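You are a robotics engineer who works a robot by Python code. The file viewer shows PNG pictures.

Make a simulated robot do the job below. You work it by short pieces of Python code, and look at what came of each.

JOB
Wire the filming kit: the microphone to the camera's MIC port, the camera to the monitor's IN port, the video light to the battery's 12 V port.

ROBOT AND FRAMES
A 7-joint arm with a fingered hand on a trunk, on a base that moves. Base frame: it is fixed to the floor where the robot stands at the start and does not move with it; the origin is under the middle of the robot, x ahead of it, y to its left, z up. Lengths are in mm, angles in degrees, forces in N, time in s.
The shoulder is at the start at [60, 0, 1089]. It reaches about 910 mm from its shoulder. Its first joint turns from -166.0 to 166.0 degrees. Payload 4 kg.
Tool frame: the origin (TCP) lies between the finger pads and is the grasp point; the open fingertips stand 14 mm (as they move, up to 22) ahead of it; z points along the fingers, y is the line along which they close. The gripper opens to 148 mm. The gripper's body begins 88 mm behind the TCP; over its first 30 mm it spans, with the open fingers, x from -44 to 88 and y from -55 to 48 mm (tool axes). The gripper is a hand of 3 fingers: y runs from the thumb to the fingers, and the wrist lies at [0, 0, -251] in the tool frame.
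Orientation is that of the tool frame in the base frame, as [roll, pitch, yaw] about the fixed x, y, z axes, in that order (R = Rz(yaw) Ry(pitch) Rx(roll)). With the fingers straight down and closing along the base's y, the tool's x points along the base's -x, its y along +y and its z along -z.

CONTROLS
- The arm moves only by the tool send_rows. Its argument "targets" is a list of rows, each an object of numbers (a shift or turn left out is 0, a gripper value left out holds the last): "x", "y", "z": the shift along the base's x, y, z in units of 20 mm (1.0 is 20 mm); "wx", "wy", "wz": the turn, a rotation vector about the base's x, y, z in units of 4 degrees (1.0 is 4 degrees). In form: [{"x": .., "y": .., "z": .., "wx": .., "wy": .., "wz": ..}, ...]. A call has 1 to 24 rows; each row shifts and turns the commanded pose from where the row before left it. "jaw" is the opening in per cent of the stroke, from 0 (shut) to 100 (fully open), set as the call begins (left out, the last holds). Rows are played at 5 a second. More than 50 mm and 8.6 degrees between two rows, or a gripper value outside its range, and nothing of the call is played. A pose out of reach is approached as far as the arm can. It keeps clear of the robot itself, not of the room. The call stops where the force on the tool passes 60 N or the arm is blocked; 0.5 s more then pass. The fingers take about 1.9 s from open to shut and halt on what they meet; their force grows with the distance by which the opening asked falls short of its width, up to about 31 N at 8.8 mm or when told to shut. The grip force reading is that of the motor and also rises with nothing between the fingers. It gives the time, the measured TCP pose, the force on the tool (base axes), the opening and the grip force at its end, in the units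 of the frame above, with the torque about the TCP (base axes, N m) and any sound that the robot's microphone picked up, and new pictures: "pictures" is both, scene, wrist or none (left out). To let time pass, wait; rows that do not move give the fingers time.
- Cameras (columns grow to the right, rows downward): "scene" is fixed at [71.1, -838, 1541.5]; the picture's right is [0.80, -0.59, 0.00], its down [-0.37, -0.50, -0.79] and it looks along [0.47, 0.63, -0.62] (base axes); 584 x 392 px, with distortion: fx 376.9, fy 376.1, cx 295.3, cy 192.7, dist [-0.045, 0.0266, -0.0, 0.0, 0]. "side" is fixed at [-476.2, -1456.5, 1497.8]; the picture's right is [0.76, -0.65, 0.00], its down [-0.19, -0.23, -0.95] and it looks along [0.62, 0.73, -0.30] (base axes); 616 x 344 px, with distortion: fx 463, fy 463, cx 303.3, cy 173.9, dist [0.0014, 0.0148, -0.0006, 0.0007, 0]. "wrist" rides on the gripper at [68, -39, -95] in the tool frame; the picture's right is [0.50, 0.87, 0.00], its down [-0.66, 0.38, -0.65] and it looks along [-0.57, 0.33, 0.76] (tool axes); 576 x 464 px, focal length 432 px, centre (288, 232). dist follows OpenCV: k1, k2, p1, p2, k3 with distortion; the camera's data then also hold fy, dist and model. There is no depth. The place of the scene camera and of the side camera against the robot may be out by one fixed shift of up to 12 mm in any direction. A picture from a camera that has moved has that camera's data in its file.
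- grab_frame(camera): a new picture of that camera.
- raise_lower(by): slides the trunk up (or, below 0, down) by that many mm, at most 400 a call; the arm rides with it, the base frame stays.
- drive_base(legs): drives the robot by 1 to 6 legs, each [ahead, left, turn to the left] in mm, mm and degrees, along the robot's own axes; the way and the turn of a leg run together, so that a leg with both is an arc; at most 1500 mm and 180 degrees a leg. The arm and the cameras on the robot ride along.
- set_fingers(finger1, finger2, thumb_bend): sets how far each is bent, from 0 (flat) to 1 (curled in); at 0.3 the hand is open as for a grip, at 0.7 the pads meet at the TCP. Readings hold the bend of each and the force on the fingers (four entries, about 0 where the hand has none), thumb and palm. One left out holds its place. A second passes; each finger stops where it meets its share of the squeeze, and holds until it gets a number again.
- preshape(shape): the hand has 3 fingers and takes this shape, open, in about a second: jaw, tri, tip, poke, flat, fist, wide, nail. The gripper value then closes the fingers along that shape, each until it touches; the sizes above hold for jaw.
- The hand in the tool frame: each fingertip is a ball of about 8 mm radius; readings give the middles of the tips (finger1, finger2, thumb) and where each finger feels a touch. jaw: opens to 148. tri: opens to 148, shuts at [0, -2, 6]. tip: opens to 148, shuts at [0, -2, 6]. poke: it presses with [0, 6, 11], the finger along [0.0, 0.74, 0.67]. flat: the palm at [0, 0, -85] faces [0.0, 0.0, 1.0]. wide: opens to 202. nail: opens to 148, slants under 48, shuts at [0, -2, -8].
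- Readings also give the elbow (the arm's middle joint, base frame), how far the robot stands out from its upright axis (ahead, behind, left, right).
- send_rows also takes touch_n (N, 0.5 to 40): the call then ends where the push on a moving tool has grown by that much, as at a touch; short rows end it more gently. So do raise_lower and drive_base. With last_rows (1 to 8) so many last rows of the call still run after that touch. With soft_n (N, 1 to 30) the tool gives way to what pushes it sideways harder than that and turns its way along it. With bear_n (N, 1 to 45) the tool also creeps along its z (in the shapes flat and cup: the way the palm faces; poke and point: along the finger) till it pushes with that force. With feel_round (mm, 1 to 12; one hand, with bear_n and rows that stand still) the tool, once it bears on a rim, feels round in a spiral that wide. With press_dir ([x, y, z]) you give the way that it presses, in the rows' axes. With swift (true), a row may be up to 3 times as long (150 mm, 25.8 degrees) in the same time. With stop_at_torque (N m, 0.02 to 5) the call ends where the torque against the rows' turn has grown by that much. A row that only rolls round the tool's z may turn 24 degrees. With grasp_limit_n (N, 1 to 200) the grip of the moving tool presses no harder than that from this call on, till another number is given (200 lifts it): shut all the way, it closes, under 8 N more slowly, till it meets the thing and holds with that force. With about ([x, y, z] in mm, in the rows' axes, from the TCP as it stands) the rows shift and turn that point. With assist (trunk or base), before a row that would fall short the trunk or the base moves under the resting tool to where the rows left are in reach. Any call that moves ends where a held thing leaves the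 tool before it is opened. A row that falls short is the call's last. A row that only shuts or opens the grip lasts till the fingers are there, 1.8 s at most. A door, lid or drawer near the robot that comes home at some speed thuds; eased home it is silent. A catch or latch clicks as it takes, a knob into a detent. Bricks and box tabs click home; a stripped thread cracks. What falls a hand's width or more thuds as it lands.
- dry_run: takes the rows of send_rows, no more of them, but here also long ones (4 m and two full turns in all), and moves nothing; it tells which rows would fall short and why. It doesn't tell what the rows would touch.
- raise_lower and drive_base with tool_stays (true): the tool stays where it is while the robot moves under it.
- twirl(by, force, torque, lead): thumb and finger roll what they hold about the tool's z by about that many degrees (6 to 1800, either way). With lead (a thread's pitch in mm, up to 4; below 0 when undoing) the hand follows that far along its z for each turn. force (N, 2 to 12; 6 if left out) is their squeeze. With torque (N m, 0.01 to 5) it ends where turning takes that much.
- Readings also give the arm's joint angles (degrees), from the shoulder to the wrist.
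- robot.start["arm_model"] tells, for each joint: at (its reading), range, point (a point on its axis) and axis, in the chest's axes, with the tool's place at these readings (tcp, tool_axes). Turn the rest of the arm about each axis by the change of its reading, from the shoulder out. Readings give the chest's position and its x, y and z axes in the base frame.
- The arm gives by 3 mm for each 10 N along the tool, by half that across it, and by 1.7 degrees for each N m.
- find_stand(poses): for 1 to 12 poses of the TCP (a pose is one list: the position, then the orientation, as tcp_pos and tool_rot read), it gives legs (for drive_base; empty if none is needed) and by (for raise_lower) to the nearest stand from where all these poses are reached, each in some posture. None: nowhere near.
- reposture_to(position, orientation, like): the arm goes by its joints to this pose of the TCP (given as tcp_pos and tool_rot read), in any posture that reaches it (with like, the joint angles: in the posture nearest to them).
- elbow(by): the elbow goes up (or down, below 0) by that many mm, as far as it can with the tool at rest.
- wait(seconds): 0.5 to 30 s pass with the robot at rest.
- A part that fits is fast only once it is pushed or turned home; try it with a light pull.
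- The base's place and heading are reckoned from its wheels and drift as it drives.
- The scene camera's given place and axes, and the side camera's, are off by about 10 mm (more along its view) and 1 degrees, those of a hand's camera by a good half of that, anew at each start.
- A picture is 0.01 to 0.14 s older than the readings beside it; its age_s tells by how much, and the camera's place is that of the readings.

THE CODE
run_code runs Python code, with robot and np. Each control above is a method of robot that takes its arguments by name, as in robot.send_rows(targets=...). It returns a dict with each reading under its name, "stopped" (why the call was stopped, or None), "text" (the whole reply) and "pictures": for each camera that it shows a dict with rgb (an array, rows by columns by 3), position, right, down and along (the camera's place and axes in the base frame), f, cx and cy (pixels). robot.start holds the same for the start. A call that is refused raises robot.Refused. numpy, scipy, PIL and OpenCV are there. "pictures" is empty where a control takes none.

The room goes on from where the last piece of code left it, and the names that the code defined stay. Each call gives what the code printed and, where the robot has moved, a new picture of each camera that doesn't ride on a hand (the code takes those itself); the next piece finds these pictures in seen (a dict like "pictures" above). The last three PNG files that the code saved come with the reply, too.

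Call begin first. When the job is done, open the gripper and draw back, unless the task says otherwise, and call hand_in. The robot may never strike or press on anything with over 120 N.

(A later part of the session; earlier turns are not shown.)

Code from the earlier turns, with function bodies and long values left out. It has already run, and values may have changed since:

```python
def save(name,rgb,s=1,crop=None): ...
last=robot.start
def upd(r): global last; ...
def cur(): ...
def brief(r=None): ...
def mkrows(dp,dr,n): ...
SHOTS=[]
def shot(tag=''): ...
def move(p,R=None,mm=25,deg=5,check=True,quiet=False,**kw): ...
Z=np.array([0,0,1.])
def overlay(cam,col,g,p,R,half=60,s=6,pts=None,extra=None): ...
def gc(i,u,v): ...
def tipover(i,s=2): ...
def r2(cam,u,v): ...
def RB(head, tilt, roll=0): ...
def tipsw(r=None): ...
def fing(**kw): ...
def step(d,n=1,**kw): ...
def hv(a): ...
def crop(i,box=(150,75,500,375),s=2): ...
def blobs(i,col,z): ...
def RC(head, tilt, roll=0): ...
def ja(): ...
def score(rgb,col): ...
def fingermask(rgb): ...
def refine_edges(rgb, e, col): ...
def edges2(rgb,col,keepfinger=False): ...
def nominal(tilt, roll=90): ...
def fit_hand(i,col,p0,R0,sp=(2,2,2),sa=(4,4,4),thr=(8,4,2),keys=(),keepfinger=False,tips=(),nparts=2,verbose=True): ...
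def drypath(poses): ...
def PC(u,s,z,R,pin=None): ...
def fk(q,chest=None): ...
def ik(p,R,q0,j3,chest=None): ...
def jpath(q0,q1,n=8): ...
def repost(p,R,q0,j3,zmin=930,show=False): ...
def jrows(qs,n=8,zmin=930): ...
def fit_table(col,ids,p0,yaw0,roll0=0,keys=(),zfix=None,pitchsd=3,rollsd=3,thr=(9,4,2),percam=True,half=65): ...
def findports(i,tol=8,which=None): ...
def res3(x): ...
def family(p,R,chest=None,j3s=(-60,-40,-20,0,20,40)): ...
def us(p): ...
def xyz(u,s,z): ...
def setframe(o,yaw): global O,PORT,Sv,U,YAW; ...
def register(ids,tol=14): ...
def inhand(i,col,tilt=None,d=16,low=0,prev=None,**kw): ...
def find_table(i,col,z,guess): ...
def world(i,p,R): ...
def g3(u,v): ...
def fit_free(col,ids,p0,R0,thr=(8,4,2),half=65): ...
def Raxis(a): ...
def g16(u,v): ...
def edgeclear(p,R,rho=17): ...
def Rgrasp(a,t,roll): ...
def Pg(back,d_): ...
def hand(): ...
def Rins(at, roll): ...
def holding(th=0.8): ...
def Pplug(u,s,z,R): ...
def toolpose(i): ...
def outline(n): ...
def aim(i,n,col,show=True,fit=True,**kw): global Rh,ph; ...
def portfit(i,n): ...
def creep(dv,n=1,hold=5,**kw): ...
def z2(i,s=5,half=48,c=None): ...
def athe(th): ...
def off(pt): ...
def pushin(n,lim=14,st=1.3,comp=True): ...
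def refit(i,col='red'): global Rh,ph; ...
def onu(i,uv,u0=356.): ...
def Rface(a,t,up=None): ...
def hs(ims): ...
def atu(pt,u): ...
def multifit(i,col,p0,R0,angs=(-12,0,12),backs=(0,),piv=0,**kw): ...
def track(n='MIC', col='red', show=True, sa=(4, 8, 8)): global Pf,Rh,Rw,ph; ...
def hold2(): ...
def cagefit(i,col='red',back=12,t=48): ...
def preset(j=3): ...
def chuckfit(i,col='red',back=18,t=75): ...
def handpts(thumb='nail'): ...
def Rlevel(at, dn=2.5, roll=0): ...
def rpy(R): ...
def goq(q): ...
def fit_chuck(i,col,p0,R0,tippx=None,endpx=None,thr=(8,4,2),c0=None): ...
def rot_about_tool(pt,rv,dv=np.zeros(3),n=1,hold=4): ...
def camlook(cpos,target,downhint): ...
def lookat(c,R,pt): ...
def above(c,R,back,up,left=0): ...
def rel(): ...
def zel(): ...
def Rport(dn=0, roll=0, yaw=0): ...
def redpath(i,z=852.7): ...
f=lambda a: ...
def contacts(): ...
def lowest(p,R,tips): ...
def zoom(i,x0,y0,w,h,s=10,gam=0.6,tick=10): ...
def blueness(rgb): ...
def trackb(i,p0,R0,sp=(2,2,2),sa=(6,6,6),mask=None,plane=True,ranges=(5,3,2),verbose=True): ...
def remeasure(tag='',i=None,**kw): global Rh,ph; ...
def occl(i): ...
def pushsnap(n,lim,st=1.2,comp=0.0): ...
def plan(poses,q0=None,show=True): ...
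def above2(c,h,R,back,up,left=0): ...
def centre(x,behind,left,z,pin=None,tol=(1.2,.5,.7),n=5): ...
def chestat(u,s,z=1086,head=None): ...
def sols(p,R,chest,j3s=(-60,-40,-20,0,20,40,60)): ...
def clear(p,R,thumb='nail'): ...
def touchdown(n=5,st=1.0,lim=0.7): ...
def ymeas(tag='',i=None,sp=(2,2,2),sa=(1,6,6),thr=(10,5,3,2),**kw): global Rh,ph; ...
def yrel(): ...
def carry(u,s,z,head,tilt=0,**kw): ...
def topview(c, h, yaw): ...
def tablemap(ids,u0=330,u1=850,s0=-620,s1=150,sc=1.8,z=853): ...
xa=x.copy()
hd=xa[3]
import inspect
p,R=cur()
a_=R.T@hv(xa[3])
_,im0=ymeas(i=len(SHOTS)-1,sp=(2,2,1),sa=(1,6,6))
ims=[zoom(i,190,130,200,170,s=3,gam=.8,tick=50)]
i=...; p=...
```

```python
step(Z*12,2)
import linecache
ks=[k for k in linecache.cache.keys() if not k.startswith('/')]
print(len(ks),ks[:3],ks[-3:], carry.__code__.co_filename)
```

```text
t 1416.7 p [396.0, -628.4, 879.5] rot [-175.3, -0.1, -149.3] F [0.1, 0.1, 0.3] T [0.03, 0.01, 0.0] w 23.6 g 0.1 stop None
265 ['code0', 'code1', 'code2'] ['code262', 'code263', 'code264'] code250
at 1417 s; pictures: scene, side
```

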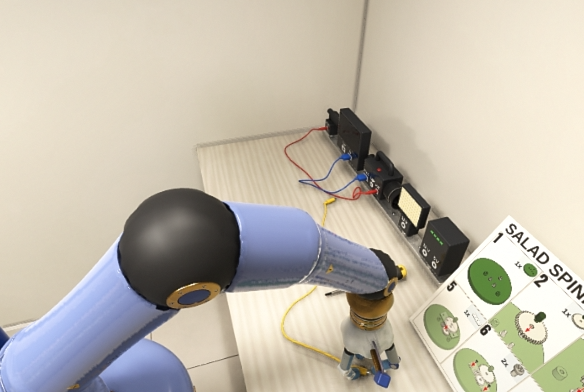

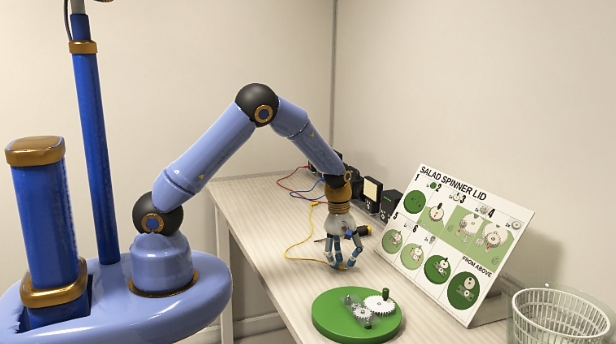

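```python
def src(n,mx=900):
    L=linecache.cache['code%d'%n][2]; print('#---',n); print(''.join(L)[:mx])
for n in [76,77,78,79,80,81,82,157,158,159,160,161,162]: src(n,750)
```

```text
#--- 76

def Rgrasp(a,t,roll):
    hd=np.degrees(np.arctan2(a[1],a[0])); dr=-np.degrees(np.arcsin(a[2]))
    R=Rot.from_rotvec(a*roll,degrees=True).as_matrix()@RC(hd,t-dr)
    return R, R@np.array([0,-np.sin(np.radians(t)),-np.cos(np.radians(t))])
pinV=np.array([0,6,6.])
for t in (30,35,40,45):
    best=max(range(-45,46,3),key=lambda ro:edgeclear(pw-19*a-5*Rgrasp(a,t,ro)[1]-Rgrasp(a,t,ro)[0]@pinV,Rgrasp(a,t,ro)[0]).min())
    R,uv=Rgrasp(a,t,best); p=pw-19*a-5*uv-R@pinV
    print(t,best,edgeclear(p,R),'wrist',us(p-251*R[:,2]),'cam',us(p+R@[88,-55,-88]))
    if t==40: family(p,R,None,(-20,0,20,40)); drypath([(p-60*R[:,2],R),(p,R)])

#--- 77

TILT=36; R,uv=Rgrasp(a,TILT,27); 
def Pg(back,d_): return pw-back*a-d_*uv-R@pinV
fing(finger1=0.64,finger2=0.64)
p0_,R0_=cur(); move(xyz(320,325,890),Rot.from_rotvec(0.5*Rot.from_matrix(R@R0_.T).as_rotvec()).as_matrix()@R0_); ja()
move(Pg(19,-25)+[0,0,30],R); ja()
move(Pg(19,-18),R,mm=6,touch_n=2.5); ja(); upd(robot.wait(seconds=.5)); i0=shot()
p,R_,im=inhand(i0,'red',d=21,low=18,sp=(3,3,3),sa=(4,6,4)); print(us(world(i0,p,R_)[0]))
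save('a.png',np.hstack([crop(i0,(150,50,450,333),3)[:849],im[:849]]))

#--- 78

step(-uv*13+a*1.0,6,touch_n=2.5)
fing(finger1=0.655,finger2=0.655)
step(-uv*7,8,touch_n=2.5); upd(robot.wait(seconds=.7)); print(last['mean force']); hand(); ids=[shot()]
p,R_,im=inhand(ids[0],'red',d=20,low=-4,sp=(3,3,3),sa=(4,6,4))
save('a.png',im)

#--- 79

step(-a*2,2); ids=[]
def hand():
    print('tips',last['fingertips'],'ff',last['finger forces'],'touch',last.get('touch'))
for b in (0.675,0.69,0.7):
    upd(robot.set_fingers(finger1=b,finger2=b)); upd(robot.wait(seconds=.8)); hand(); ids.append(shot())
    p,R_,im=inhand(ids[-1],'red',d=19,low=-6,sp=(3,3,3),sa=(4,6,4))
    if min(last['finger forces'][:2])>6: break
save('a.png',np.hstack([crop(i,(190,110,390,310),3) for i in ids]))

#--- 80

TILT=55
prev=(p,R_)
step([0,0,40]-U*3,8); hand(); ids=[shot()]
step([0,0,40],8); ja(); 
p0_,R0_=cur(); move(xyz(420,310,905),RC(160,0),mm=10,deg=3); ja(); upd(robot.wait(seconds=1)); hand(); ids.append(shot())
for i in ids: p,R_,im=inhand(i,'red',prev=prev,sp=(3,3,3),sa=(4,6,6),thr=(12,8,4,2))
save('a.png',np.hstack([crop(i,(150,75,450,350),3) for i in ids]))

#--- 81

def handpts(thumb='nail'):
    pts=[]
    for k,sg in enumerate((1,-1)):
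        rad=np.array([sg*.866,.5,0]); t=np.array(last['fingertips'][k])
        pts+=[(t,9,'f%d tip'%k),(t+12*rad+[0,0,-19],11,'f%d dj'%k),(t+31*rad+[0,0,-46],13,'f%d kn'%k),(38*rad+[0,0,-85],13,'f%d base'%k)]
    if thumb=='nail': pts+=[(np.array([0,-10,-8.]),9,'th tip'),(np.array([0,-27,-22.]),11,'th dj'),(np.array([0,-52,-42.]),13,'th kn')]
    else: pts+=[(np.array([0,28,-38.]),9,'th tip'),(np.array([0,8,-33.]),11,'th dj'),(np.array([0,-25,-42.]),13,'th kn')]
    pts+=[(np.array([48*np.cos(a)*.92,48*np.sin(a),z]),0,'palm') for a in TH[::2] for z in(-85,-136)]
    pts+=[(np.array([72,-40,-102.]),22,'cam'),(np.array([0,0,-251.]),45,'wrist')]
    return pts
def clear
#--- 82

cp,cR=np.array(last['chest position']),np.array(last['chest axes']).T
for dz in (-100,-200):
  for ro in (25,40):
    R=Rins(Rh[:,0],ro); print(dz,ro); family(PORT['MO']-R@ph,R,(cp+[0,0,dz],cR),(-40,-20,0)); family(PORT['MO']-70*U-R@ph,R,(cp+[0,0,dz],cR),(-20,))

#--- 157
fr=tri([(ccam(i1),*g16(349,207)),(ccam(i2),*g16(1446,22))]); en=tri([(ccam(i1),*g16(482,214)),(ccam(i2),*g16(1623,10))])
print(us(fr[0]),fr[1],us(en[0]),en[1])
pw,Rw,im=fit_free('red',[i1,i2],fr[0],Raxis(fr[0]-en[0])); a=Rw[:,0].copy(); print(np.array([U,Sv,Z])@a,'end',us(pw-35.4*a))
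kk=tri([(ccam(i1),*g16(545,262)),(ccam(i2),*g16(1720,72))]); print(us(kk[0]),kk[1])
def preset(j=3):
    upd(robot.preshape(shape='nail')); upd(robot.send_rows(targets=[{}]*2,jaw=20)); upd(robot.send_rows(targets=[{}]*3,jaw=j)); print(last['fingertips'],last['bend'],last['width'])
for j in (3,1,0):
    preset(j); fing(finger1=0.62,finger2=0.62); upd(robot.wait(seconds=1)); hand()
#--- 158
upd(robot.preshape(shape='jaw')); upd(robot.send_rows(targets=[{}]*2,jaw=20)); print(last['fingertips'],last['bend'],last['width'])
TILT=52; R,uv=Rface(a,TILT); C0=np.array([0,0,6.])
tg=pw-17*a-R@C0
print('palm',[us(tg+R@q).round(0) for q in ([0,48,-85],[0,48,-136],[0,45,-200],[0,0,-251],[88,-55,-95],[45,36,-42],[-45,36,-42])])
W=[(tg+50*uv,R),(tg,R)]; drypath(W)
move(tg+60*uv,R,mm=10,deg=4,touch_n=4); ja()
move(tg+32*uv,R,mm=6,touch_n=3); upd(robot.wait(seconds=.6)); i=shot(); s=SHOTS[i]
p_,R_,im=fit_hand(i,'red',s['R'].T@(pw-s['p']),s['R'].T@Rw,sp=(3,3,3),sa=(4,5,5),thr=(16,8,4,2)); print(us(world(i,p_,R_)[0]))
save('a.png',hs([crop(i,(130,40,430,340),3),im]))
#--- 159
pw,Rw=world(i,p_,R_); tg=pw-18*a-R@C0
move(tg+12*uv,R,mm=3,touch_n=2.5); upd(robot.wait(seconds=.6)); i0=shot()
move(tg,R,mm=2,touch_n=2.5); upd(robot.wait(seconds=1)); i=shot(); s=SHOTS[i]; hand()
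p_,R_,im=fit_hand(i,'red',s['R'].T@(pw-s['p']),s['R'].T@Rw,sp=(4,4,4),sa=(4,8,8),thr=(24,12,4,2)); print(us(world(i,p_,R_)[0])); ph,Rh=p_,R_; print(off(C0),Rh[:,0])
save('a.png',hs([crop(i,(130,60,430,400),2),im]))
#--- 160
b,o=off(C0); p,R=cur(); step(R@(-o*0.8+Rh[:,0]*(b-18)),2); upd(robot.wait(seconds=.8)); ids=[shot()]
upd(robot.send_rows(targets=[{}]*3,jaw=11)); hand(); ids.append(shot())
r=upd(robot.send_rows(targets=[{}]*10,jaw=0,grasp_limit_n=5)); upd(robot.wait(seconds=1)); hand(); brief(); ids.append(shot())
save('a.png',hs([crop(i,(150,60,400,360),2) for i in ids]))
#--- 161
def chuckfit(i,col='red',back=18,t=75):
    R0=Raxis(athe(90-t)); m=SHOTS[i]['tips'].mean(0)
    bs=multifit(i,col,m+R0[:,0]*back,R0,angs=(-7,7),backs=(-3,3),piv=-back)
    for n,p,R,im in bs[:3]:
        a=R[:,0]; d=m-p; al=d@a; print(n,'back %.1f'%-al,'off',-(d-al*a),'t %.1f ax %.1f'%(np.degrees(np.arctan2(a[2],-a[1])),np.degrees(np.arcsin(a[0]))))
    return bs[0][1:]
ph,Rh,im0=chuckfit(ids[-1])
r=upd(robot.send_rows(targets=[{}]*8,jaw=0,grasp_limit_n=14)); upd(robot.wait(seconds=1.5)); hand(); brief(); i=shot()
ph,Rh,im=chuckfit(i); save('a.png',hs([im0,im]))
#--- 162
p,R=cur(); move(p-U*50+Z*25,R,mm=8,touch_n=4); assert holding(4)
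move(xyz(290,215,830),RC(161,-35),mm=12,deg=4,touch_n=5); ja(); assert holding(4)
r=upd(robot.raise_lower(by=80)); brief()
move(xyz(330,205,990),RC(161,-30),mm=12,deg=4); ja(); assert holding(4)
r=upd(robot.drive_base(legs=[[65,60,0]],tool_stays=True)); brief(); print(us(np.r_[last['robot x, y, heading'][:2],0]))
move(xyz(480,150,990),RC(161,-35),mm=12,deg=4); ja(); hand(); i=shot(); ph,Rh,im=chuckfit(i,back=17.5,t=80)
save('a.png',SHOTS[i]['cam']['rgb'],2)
at 1417 s; pictures: none, as the robot has not moved
```

```python
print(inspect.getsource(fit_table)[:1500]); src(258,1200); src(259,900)
i1=shot('A'); p,R=cur()
move(p+Z*10+hv(hd+90)*22-hv(hd)*8,RC(hd,19),mm=8,deg=4); upd(robot.wait(seconds=.4)); i2=shot('A')
```

```text
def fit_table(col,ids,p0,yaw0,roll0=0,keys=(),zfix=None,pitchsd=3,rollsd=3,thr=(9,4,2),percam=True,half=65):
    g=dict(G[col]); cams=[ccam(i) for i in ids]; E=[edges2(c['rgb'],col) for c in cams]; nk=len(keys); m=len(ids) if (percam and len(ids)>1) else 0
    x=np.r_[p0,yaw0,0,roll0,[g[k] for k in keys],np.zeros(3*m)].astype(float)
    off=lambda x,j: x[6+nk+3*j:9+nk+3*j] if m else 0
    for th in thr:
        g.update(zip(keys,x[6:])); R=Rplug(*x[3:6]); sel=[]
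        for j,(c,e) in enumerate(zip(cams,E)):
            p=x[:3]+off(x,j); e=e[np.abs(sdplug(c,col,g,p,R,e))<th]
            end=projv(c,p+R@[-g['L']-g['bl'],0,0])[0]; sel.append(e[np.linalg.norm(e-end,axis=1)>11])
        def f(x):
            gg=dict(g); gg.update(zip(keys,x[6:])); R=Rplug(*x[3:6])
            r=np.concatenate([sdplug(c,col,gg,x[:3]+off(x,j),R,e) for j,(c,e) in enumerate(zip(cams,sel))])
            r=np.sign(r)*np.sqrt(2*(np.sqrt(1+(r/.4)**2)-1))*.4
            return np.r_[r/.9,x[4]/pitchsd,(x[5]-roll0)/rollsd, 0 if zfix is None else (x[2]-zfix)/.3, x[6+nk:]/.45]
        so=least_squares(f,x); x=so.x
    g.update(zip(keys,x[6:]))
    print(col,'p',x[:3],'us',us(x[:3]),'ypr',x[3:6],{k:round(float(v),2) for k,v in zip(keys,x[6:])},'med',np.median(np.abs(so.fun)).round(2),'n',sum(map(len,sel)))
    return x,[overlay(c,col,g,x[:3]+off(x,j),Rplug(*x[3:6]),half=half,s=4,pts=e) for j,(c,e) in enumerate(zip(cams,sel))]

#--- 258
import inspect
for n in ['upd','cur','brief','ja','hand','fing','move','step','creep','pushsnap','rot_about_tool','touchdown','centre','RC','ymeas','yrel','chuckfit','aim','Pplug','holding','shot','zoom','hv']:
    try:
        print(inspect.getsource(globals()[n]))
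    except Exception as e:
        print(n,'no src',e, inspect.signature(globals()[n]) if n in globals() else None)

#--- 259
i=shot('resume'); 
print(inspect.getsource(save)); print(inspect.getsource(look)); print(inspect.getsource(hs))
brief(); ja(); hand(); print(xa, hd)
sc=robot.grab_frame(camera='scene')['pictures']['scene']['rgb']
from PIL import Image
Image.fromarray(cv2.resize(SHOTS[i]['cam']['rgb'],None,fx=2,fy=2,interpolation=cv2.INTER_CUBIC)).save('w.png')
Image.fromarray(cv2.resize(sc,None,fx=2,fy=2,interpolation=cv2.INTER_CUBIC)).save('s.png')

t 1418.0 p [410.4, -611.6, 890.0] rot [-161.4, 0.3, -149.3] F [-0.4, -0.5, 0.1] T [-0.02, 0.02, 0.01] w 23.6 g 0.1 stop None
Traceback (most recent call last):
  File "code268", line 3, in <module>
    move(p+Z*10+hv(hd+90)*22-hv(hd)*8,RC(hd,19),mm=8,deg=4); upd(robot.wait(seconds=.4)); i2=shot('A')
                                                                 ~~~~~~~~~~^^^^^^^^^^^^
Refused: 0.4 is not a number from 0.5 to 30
at 1418 s; pictures: scene, side
```

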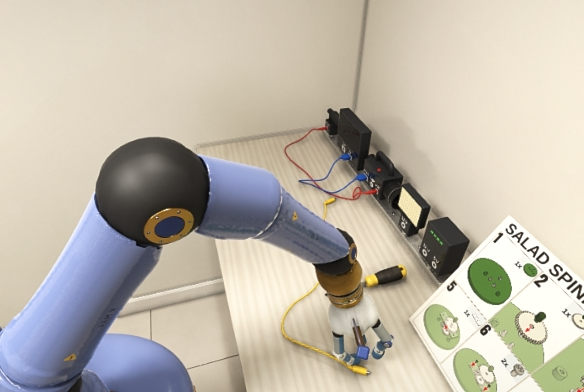

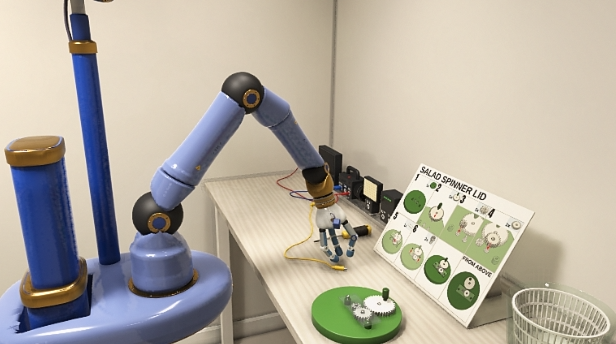

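```python
upd(robot.wait(seconds=.5)); i2=shot('A')
xa,ims=fit_table('yel',[i1,i2],xyz(577,-479,856.75),-54,0,zfix=856.75,pitchsd=1,thr=(14,8,4,2))
save('a.png',hs(ims)); save('b.png',hs([SHOTS[i1]['cam']['rgb'],SHOTS[i2]['cam']['rgb']]))
```

```text
yel p [ 398.96 -637.5   857.3 ] us [ 579.02 -479.42  857.04] ypr [-52.49   0.58  -1.3 ] {} med 0.32 n 342
at 1418 s; pictures: scene, side, a.png, b.png
```

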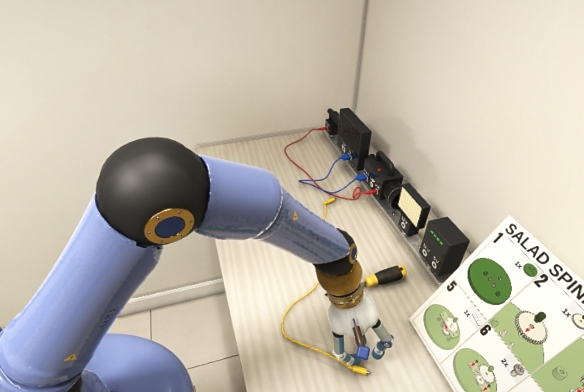

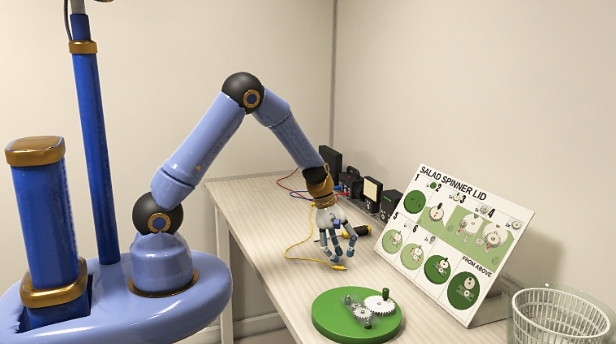

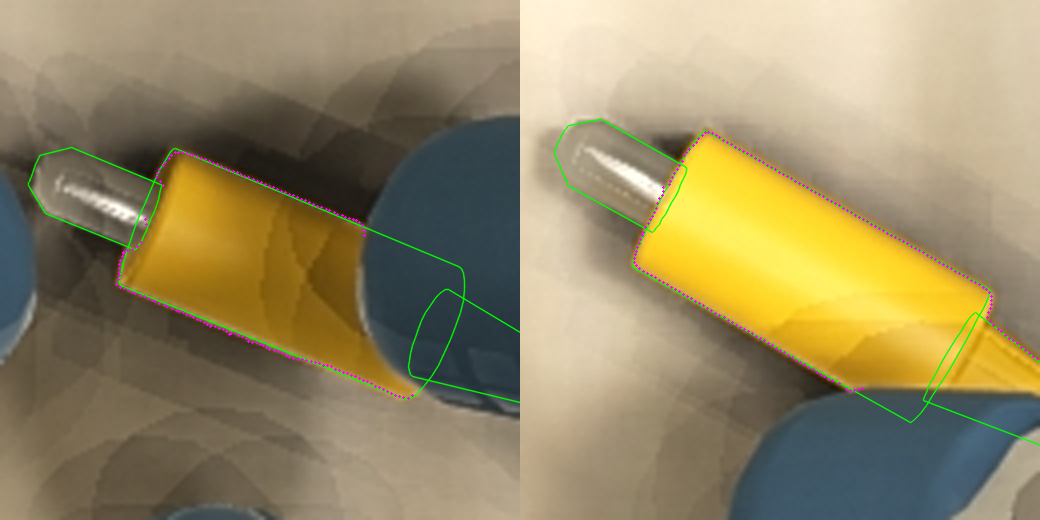

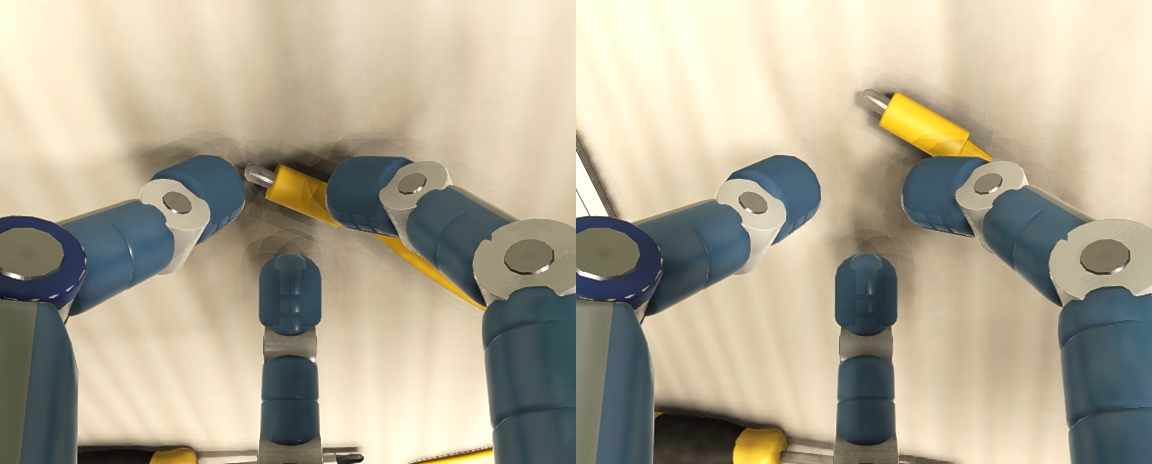

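```python
hd=xa[3]
fing(finger1=0.58,finger2=0.58,thumb_bend=0.58); fing(finger1=0.63,finger2=0.63,thumb_bend=0.64); upd(robot.wait(seconds=.7)); hand()
TH_=np.array(last['fingertips'][2]); R=RC(hd,19)
move(xa[:3]*[1,1,0]+Z*882+hv(hd)*1-R@TH_,R,mm=8,deg=4)
TH_=np.array(last['fingertips'][2]); centre(xa,-1,0,874,pin=TH_); upd(robot.wait(seconds=.5))
i=shot('A'); x1,ims=fit_table('yel',[i],xa[:3],xa[3],0,zfix=856.75,pitchsd=.3,thr=(8,4,2))
def threl(x):
    p,R_=cur(); T=[p+R_@np.array(t) for t in last['fingertips']]
    print('  ahead,left,z:',*['%s (%.1f %.1f %.1f)'%(n,(t-x[:3])@hv(x[3]),(t-x[:3])@hv(x[3]+90),t[2]) for n,t in zip(('f1','f2','th'),T)])
threl(x1); threl(xa); save('a.png',hs([ims[0],zoom(i,190,130,200,170,s=3,gam=.8,tick=50)]))
```

```text
bend [0.57, 0.57, 0.57] tips [[27.6, 15.6, 6.5], [-28.1, 16.1, 5.5], [0.6, -31.2, 6.2]] ff [0.0, 0.0, 0.0, 0.0, 0.0, 0.0] g 0.0 F [0.2, -0.1, -0.5] None
bend [0.63, 0.63, 0.64] tips [[17.7, 9.8, 6.5], [-17.6, 11.4, 4.5], [0.3, -19.0, 6.4]] ff [0.1, 0.0, 0.0, 0.1, 0.1, 0.0] g 0.2 F [0.8, 0.6, 0.7] None
tips [[17.7, 9.8, 6.5], [-17.6, 11.4, 4.5], [0.3, -19.0, 6.4]] ff [0.0, 0.0, 0.0, 0.0, 0.0, 0.1] touch None
t 1422.2 p [387.6, -621.2, 881.1] rot [-160.7, -0.2, -142.6] F [0.0, 0.2, 0.6] T [0.02, -0.02, 0.02] w 19.8 g 0.0 stop None
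  err fwd,left,up [ 0.81 -0.58 -7.34]
  err fwd,left,up [0.06 0.79 0.76]
  err fwd,left,up [-1.23  0.26 -1.74]
  err fwd,left,up [-0.39 -1.77  0.96]
  err fwd,left,up [ 0.98  0.34 -0.64]
yel p [ 398.94 -637.68  857.44] us [ 579.05 -479.59  857.19] ypr [-53.05   0.27   1.75] {} med 0.32 n 157
  ahead,left,z: f1 (-27.1 -17.8 865.2) f2 (-29.5 17.5 866.3) th (-0.1 -0.2 874.6)
  ahead,left,z: f1 (-27.2 -17.7 865.2) f2 (-29.2 17.6 866.3) th (0.0 -0.3 874.6)
at 1427 s; pictures: scene, side, a.png
```

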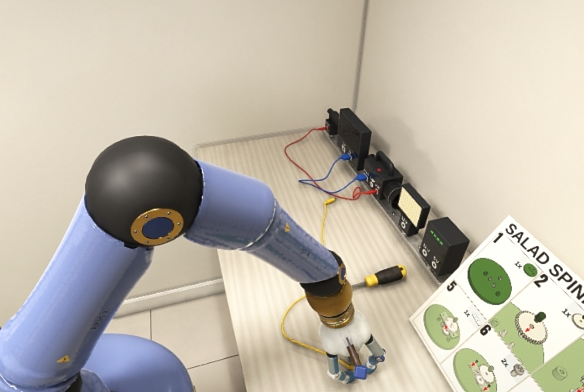

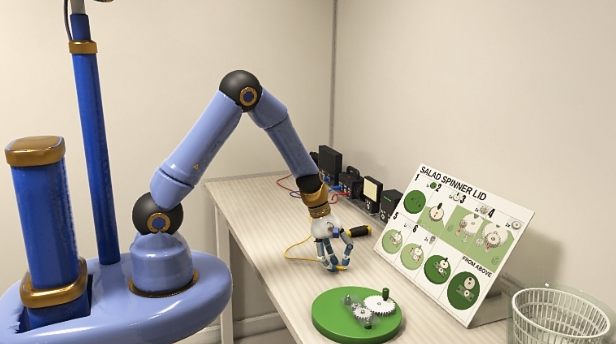

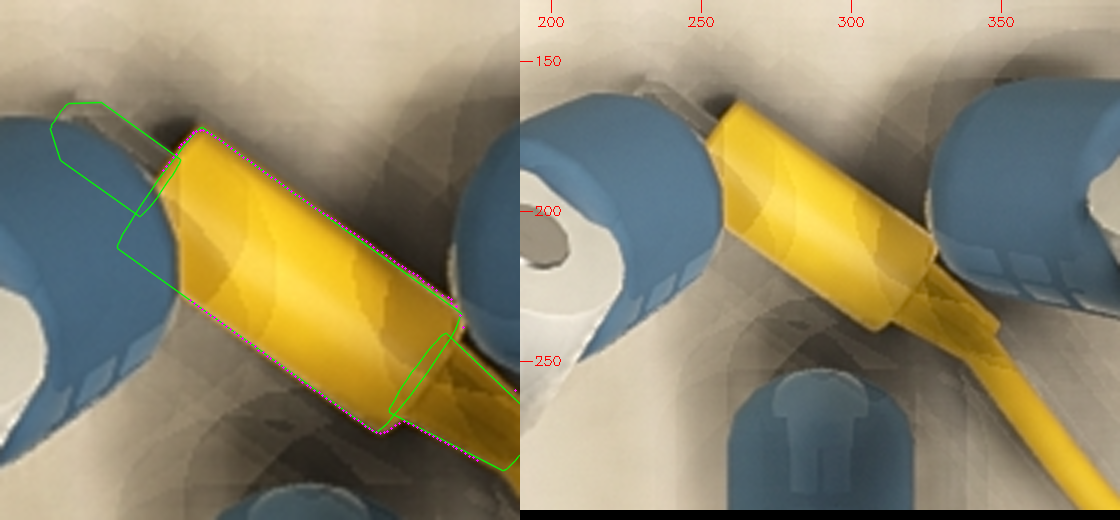

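```python
rot_about_tool(TH_,hv(hd+90)*3,dv=-Z*1.2+hv(hd)*.6); threl(x1)
for k in range(5):
    r=creep(-Z*1.0,1,3); threl(x1)
    if last['finger forces'][4]>0.6 or r['mean force'][2]>0.8: break
hand(); i=shot('T'); imA=zoom(i,190,130,200,170,s=3,gam=.8,tick=50); save('a.png',imA)
```

```text
F(u,s,z) [0.1 0.3 0.5] ff [0.0, 0.1, 0.0, 0.0, 0.0, 0.0] 
  ahead,left,z: f1 (-26.8 -18.3 864.7) f2 (-29.2 17.0 866.0) th (0.7 -0.6 872.8)
F(u,s,z) [0.11 0.01 0.22] ff [0.0, 0.0, 0.0, 0.1, 0.1, 0.0]  
  ahead,left,z: f1 (-26.9 -18.2 864.7) f2 (-29.3 17.0 866.0) th (0.6 -0.6 872.8)
F(u,s,z) [-0.3  -0.01  0.13] ff [0.1, 0.0, 0.0, 0.1, 0.0, 0.0]  
  ahead,left,z: f1 (-28.1 -17.7 863.9) f2 (-30.4 17.5 865.2) th (-0.6 -0.1 872.0)
F(u,s,z) [-0.04 -0.01  0.19] ff [0.0, 0.0, 0.0, 0.0, 0.1, 0.1]  
  ahead,left,z: f1 (-26.4 -17.9 862.2) f2 (-28.7 17.4 863.5) th (1.1 -0.3 870.3)
F(u,s,z) [ 0.13  0.05 -0.18] ff [0.0, 0.0, 0.1, 0.1, 0.0, 0.0]  
  ahead,left,z: f1 (-26.3 -17.9 862.2) f2 (-28.6 17.4 863.5) th (1.2 -0.3 870.3)
F(u,s,z) [-0.01  0.29  0.34] ff [0.0, 0.0, 0.1, 0.1, 0.5, 0.1]  
  ahead,left,z: f1 (-26.7 -17.5 860.1) f2 (-29.0 17.7 861.4) th (0.8 0.1 868.2)
tips [[17.7, 9.8, 6.5], [-17.6, 11.4, 4.5], [0.3, -19.0, 6.4]] ff [0.0, 0.0, 0.1, 0.1, 0.5, 0.1] touch [None, None, [-0.1, -16.4, 12.8]]
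at 1433 s; pictures: scene, side, a.png
```

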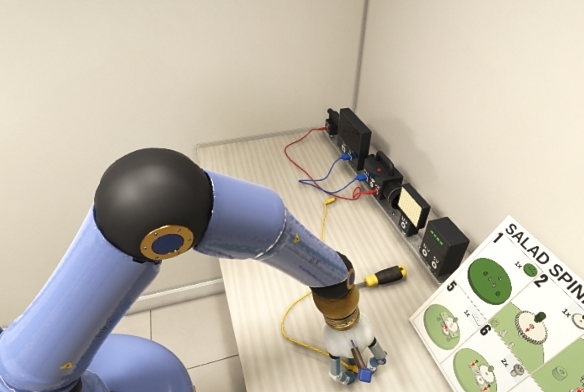

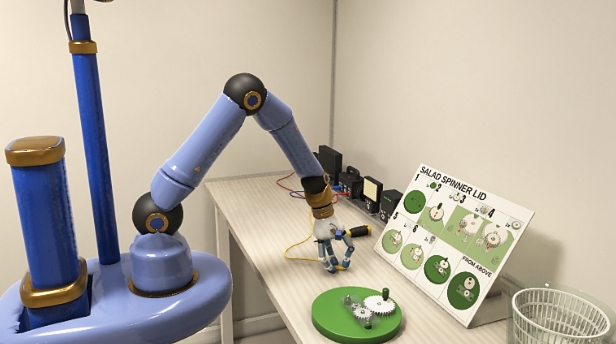

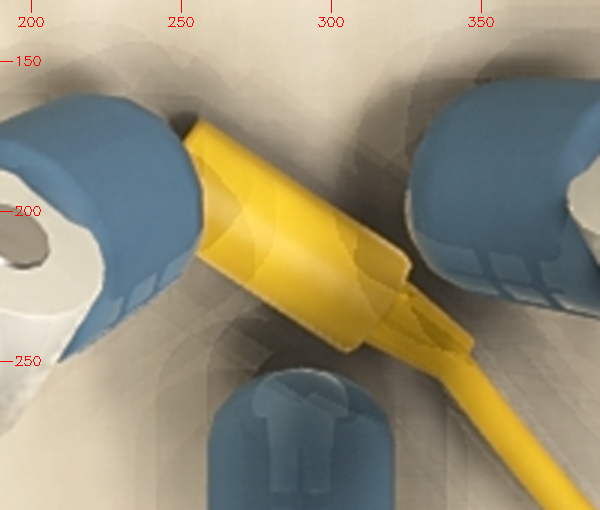

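```python
p,R=cur()
rows=[{}]*2+mkrows(hv(hd)*4.5,hv(hd+90)*3,5)+[{}]*3
r=upd(robot.send_rows(targets=rows,about=(R@TH_).tolist(),bear_n=2,press_dir=[0,0,-1])); brief(); hand(); threl(x1)
i=shot('T'); imB=zoom(i,190,130,200,170,s=3,gam=.8,tick=50); save('a.png',hs([imA,imB]))
```

```text
t 1435.5 p [389.4, -625.6, 867.8] rot [-166.6, -0.3, -142.7] F [-0.3, -0.6, 1.2] T [0.04, 0.0, -0.01] w 19.3 g 0.9 stop None
tips [[17.7, 9.8, 6.5], [-17.6, 11.4, 4.5], [0.3, -19.0, 6.4]] ff [0.2, 1.0, 0.0, 0.0, 0.7, 0.0] touch [None, [-15.6, 13.6, 15.6], [0.3, -13.9, 10.0]]
  ahead,left,z: f1 (-23.3 -18.2 859.3) f2 (-25.5 17.1 860.7) th (4.6 -0.5 866.0)
at 1436 s; pictures: scene, side, a.png
```

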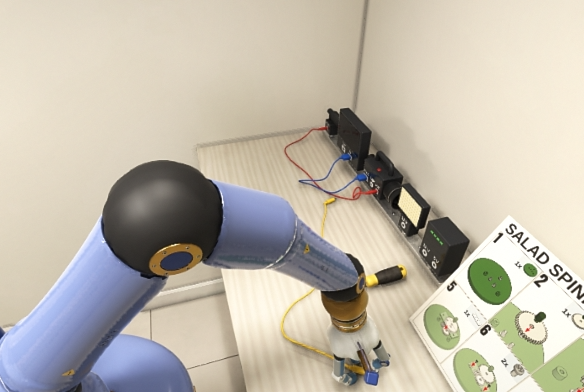

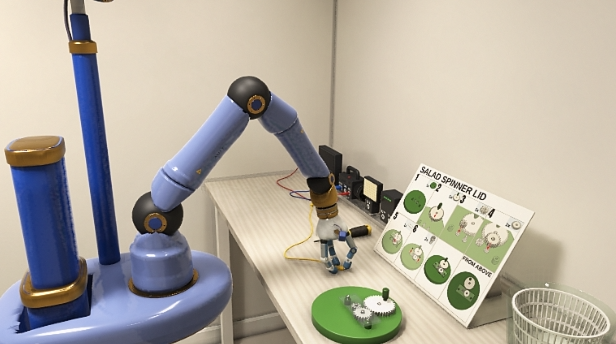

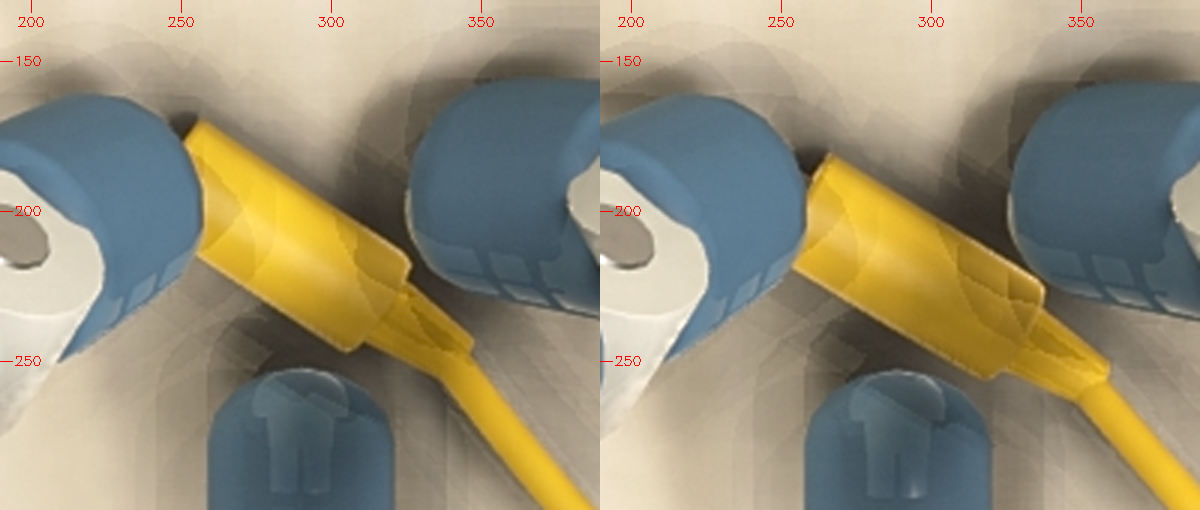

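```python
rot_about_tool(TH_,hv(hd+90)*3,dv=Z*6-hv(hd)*1,n=2,hold=2)
centre(x1,1,0,871.5,pin=TH_,tol=(.9,.6,1.0),n=4)
i=shot('A'); x1,ims=fit_table('yel',[i],x1[:3],x1[3],0,zfix=856.75,pitchsd=.3,thr=(8,4,2)); threl(x1)
for k in range(6):
    r=creep(-Z*1.0,1,2); threl(x1)
    if last['finger forces'][4]>0.6 or r['mean force'][2]>0.8: break
hand(); i=shot('T'); imA=zoom(i,190,130,200,170,s=3,gam=.8,tick=50)
r=upd(robot.send_rows(targets=[{}]*6,bear_n=3,press_dir=[0,0,-1])); brief(); hand(); threl(x1)
i=shot('T'); imB=zoom(i,190,130,200,170,s=3,gam=.8,tick=50); save('a.png',hs([imA,imB]))
```

```text
F(u,s,z) [0.41 0.35 1.1 ] ff [0.1, 0.2, 0.1, 0.2, 0.0, 0.1] stopped in row 2: the held thing left the tool; the commanded pose is now the measured one
  err fwd,left,up [-5.19  0.39  5.36]
  err fwd,left,up [-1.51  0.62 -0.94]
  err fwd,left,up [0.9  0.18 1.86]
  err fwd,left,up [-0.05  0.9  -1.94]
yel p [ 396.98 -636.83  857.29] us [ 576.92 -479.39  857.04] ypr [-51.5    0.21   1.6 ] {} med 0.3 n 169
  ahead,left,z: f1 (-29.3 -16.1 865.0) f2 (-28.1 21.7 865.3) th (0.1 1.9 871.3)
F(u,s,z) [ 0.09 -0.06  0.1 ] ff [0.1, 0.0, 0.0, 0.1, 0.0, 0.1]  
  ahead,left,z: f1 (-28.1 -15.7 864.3) f2 (-26.9 22.1 864.6) th (1.4 2.3 870.6)
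F(u,s,z) [-0.33  0.19  0.45] ff [0.0, 0.0, 0.1, 0.0, 0.1, 0.0]  
  ahead,left,z: f1 (-28.0 -15.6 861.6) f2 (-26.8 22.2 861.9) th (2.4 3.3 870.0)
F(u,s,z) [ 0.57 -0.12  1.46] ff [0.0, 0.0, 0.2, 0.1, 0.6, 0.0]  
  ahead,left,z: f1 (-28.4 -15.7 861.2) f2 (-27.2 22.1 861.5) th (2.1 3.2 869.6)
tips [[18.9, 10.8, 6.0], [-18.9, 10.3, 5.6], [-0.6, -20.4, 4.6]] ff [0.0, 0.0, 0.2, 0.1, 0.6, 0.0] touch [None, None, [1.3, -17.4, 12.1]]
t 1446.1 p [388.0, -621.5, 869.8] rot [-166.3, -0.2, -142.7] F [1.5, 0.4, 6.9] T [-0.11, -0.05, 0.02] w 19.2 g 3.2 stop None
tips [[18.9, 10.8, 6.0], [-18.9, 10.3, 5.6], [-0.2, -17.2, 7.3]] ff [0.0, 0.0, 0.0, 0.0, 6.7, 0.1] touch [None, None, [0.6, -15.6, 12.0]]
  ahead,left,z: f1 (-27.1 -16.2 861.5) f2 (-25.9 21.6 861.9) th (0.9 2.3 866.8)
at 1446 s; pictures: scene, side, a.png
```

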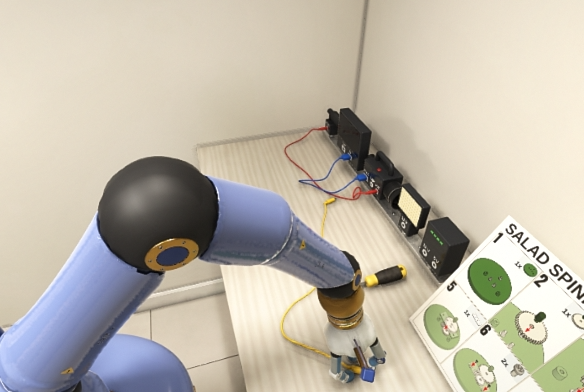

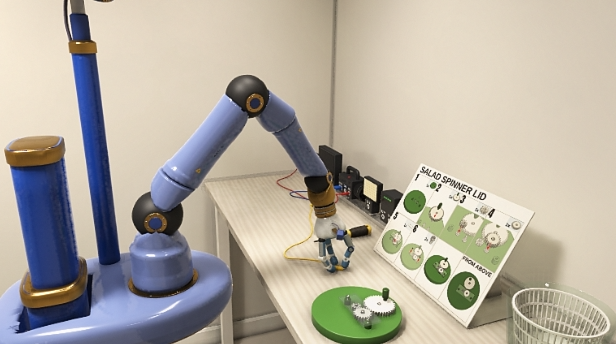

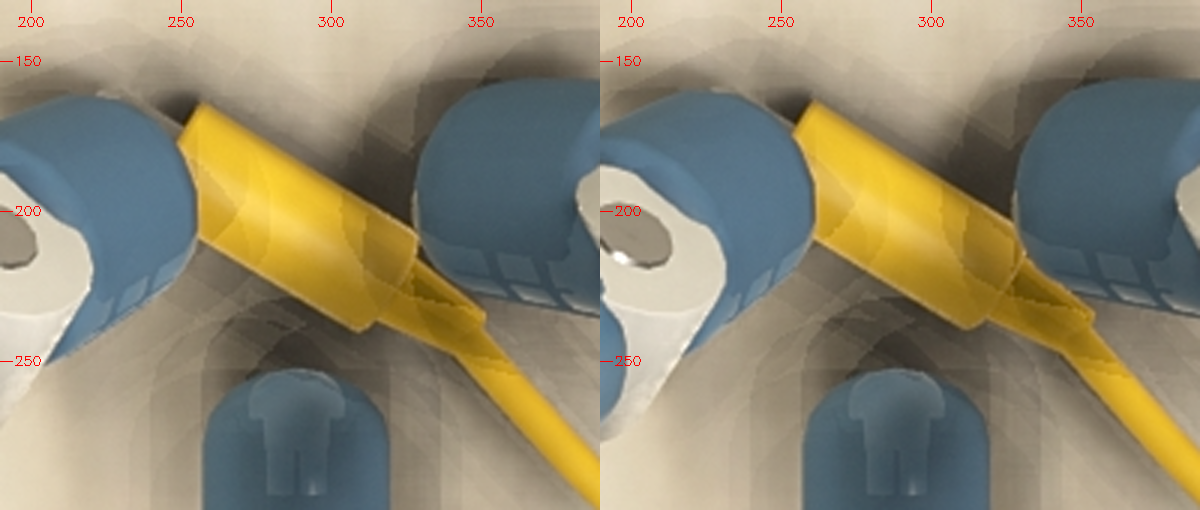

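```python
rows=mkrows(hv(hd)*5,np.zeros(3),5)+[{}]*2
r=upd(robot.send_rows(targets=rows,bear_n=5,press_dir=[0,0,-1])); brief(); hand(); threl(x1)
i=shot('T'); imC=zoom(i,190,130,200,170,s=3,gam=.8,tick=50); save('a.png',hs([imB,imC]))
```

```text
t 1448.1 p [388.6, -623.1, 867.7] rot [-166.8, -0.2, -142.7] F [-0.3, 0.3, 7.0] T [0.08, 0.0, 0.01] w 20.2 g 3.9 stop None
tips [[19.6, 11.0, 5.5], [-17.9, 8.4, 6.9], [0.0, -19.3, 6.2]] ff [2.2, 4.2, 0.1, 0.1, 0.1, 0.0] touch [[16.3, 13.5, 15.1], [-15.3, 12.3, 15.6], None]
  ahead,left,z: f1 (-25.8 -17.4 859.9) f2 (-22.2 20.0 859.0) th (4.2 1.6 866.1)
at 1448 s; pictures: scene, side, a.png
```

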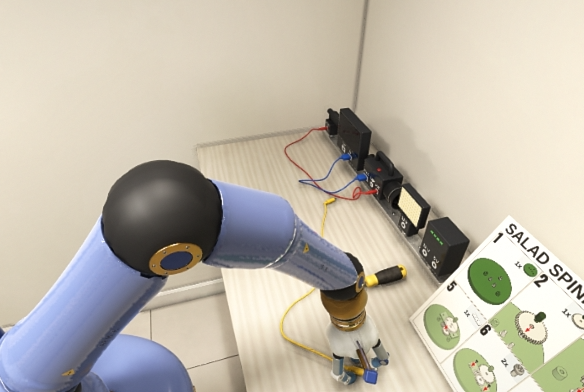

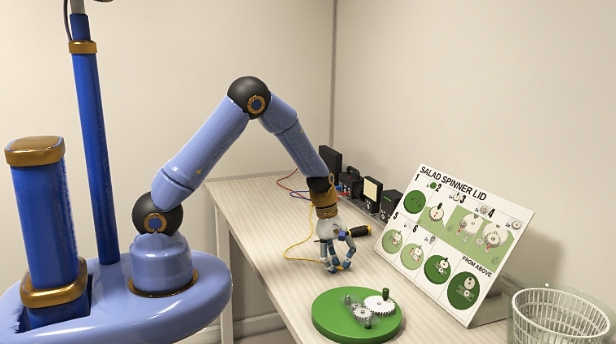

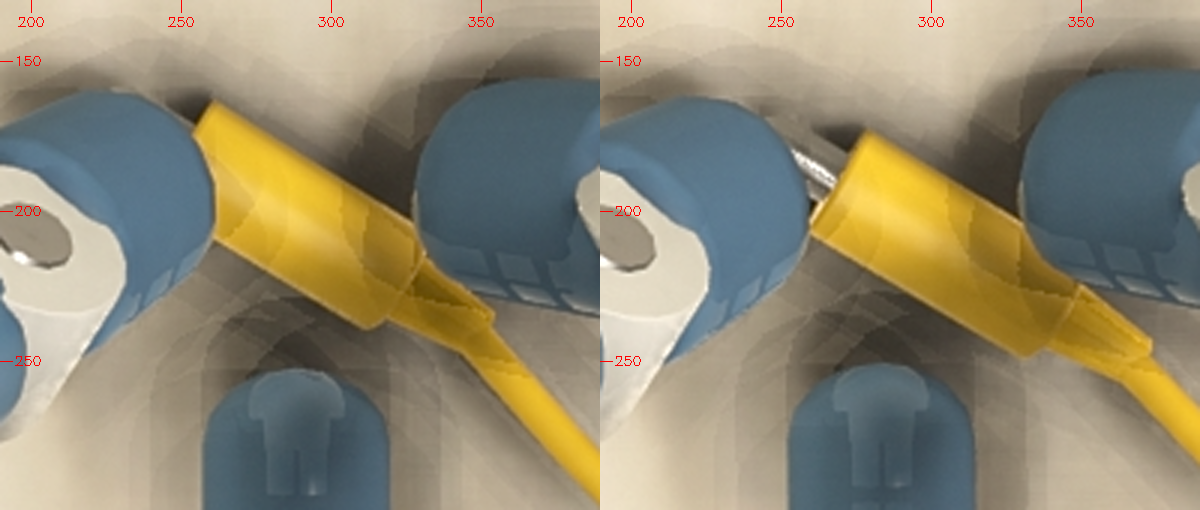

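```python
step(Z*40,3)
R=RC(hd-90,0)
move(xyz(560,-400,900),R,mm=15,deg=8); ja()
upd(robot.preshape(shape='nail')); ims=[]
for j in (35,25,20,15,10,5):
    upd(robot.send_rows(targets=[{}]*3,jaw=j)); print(j,last['fingertips'],last['bend'],last['width'])
    if j in (25,15,5): i=shot('nail'); ims.append(SHOTS[i]['cam']['rgb'][60:400,120:460])
save('a.png',hs(ims))
```

```text
t 1449.0 p [389.1, -624.7, 880.1] rot [-166.7, -0.3, -142.7] F [0.8, 0.3, -0.1] T [-0.01, 0.02, 0.0] w 19.8 g 0.0 stop stopped in row 3: the held thing left the tool; the commanded pose is now the measured one
t 1452.1 p [407.4, -555.4, 898.9] rot [179.9, 0.0, 127.4] F [0.2, -0.5, -0.4] T [0.04, -0.03, -0.01] w 20.0 g 0.0 stop None
J [-0.5, 33.6, 11.7, 101.1, -8.9, 46.2, -39.1] elbow [ 309.9  -469.01 1346.85]
35 [[29.4, 17.6, -6.4], [-29.2, 17.2, -6.1], [-0.5, -34.2, -5.9]] [0.59, 0.59, 0.48] 51.2
25 [[22.8, 13.3, -8.1], [-23.1, 12.3, -8.6], [0.2, -27.1, -8.3]] [0.64, 0.64, 0.53] 37.7
20 [[20.3, 10.9, -8.4], [-19.1, 11.3, -7.5], [0.2, -23.0, -7.8]] [0.67, 0.67, 0.55] 28.8
15 [[16.9, 9.2, -7.7], [-16.2, 9.1, -8.3], [-1.0, -19.6, -8.3]] [0.7, 0.7, 0.57] 20.8
10 [[13.5, 8.2, -8.8], [-13.4, 8.0, -9.0], [-0.1, -14.6, -8.0]] [0.72, 0.71, 0.59] 14.7
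5 [[9.7, 4.7, -8.0], [-9.8, 6.7, -7.2], [-0.1, -10.6, -7.9]] [0.73, 0.73, 0.62] 6.5
at 1462 s; pictures: scene, side, a.png
```

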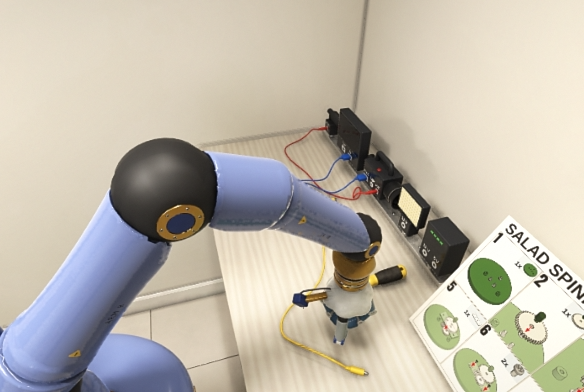

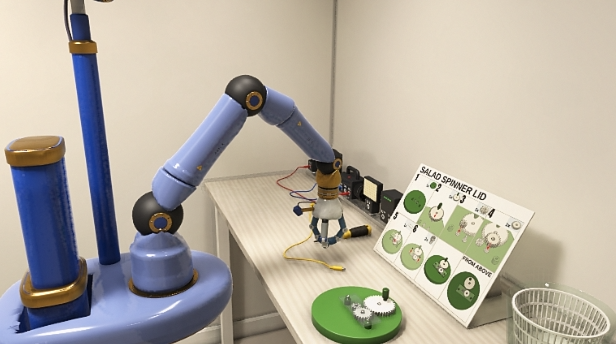

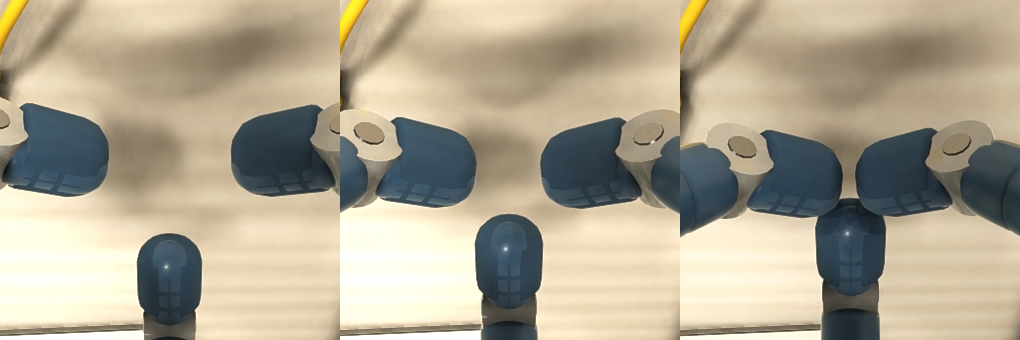

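```python
upd(robot.send_rows(targets=[{}]*3,jaw=20))
p,R=cur(); step(Z*(857-p[2]),4); step(-Z*8,8,touch_n=1.5)
r=upd(robot.send_rows(targets=[{}]*6,bear_n=4)); brief(); hand()
p,R=cur(); print([(p+R@t)[2].round(1) for t in last['fingertips']])
for t,c in zip(last['fingertips'],last['touch']):
    if c: 
        d=np.array(c)-t; rad=np.array([t[0],t[1],0])/np.hypot(t[0],t[1]); print('lead %.1f depth %.1f tang %.1f'%(-d@rad,d[2],d@np.cross([0,0,1],rad)),'world z',(p+R@c)[2].round(1))
upd(robot.send_rows(targets=[{}]*4,jaw=10,bear_n=4)); brief(); hand()
p,R=cur(); print([(p+R@t)[2].round(1) for t in last['fingertips']])
for t,c in zip(last['fingertips'],last['touch']):
    if c: 
        d=np.array(c)-t; rad=np.array([t[0],t[1],0])/np.hypot(t[0],t[1]); print('lead %.1f depth %.1f tang %.1f'%(-d@rad,d[2],d@np.cross([0,0,1],rad)),'world z',(p+R@c)[2].round(1))
i=shot('nail'); save('a.png',zoom(i,170,120,240,200,s=4,gam=.8,tick=20))
step(Z*10,2); step(Z*25,2)
```

```text
t 1464.6 p [406.5, -555.8, 856.5] rot [179.8, -0.1, 127.5] F [0.5, 0.7, -0.6] T [0.01, 0.02, 0.04] w 28.7 g 0.1 stop None
t 1466.5 p [406.3, -555.8, 849.2] rot [179.8, -0.1, 127.5] F [0.6, -0.3, 1.6] T [0.03, 0.03, 0.05] w 28.8 g 0.0 stop None
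t 1468.0 p [406.5, -555.6, 848.7] rot [179.8, 0.0, 127.5] F [-0.1, 0.2, 4.9] T [-0.01, 0.01, 0.04] w 29.9 g 0.1 stop None
tips [[19.2, 11.1, -7.7], [-18.9, 11.1, -8.4], [0.4, -22.9, -8.2]] ff [1.1, 1.1, 0.0, 0.0, 1.8, 0.0] touch [[16.0, 10.4, -1.3], [-17.2, 9.7, -1.0], [0.1, -22.7, -1.0]]
[np.float64(856.4), np.float64(857.1), np.float64(856.8)]
lead 3.1 depth 6.4 tang 1.0 world z 850.0
lead 2.2 depth 7.4 tang 0.3 world z 849.7
lead 0.2 depth 7.2 tang -0.3 world z 849.6
t 1469.5 p [406.8, -554.8, 849.1] rot [179.8, 0.0, 127.5] F [-0.3, -0.3, 3.7] T [0.03, 0.05, 0.01] w 13.8 g 0.1 stop stopped in row 4: the held thing left the tool; the commanded pose is now the measured one
tips [[12.7, 6.5, -8.6], [-12.0, 7.9, -9.9], [0.8, -13.7, -9.1]] ff [1.2, 1.1, 0.1, 0.0, 1.8, 0.0] touch [[11.0, 6.6, -0.6], [-11.6, 6.3, -1.1], [-0.4, -13.6, -1.3]]
[np.float64(857.7), np.float64(859.0), np.float64(858.2)]
lead 1.5 depth 8.0 tang 0.9 world z 849.7
lead 1.2 depth 8.8 tang 1.1 world z 850.2
lead 0.2 depth 7.8 tang -1.2 world z 850.4
t 1470.4 p [406.9, -556.3, 856.5] rot [179.8, 0.0, 127.5] F [-0.5, 0.3, 0.2] T [0.01, -0.02, -0.01] w 14.7 g 0.1 stop None
t 1471.3 p [407.6, -557.0, 882.5] rot [179.8, 0.0, 127.5] F [0.4, 0.1, -0.2] T [-0.02, 0.02, 0.03] w 14.7 g 0.0 stop None
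at 1471 s; pictures: scene, side, a.png
```

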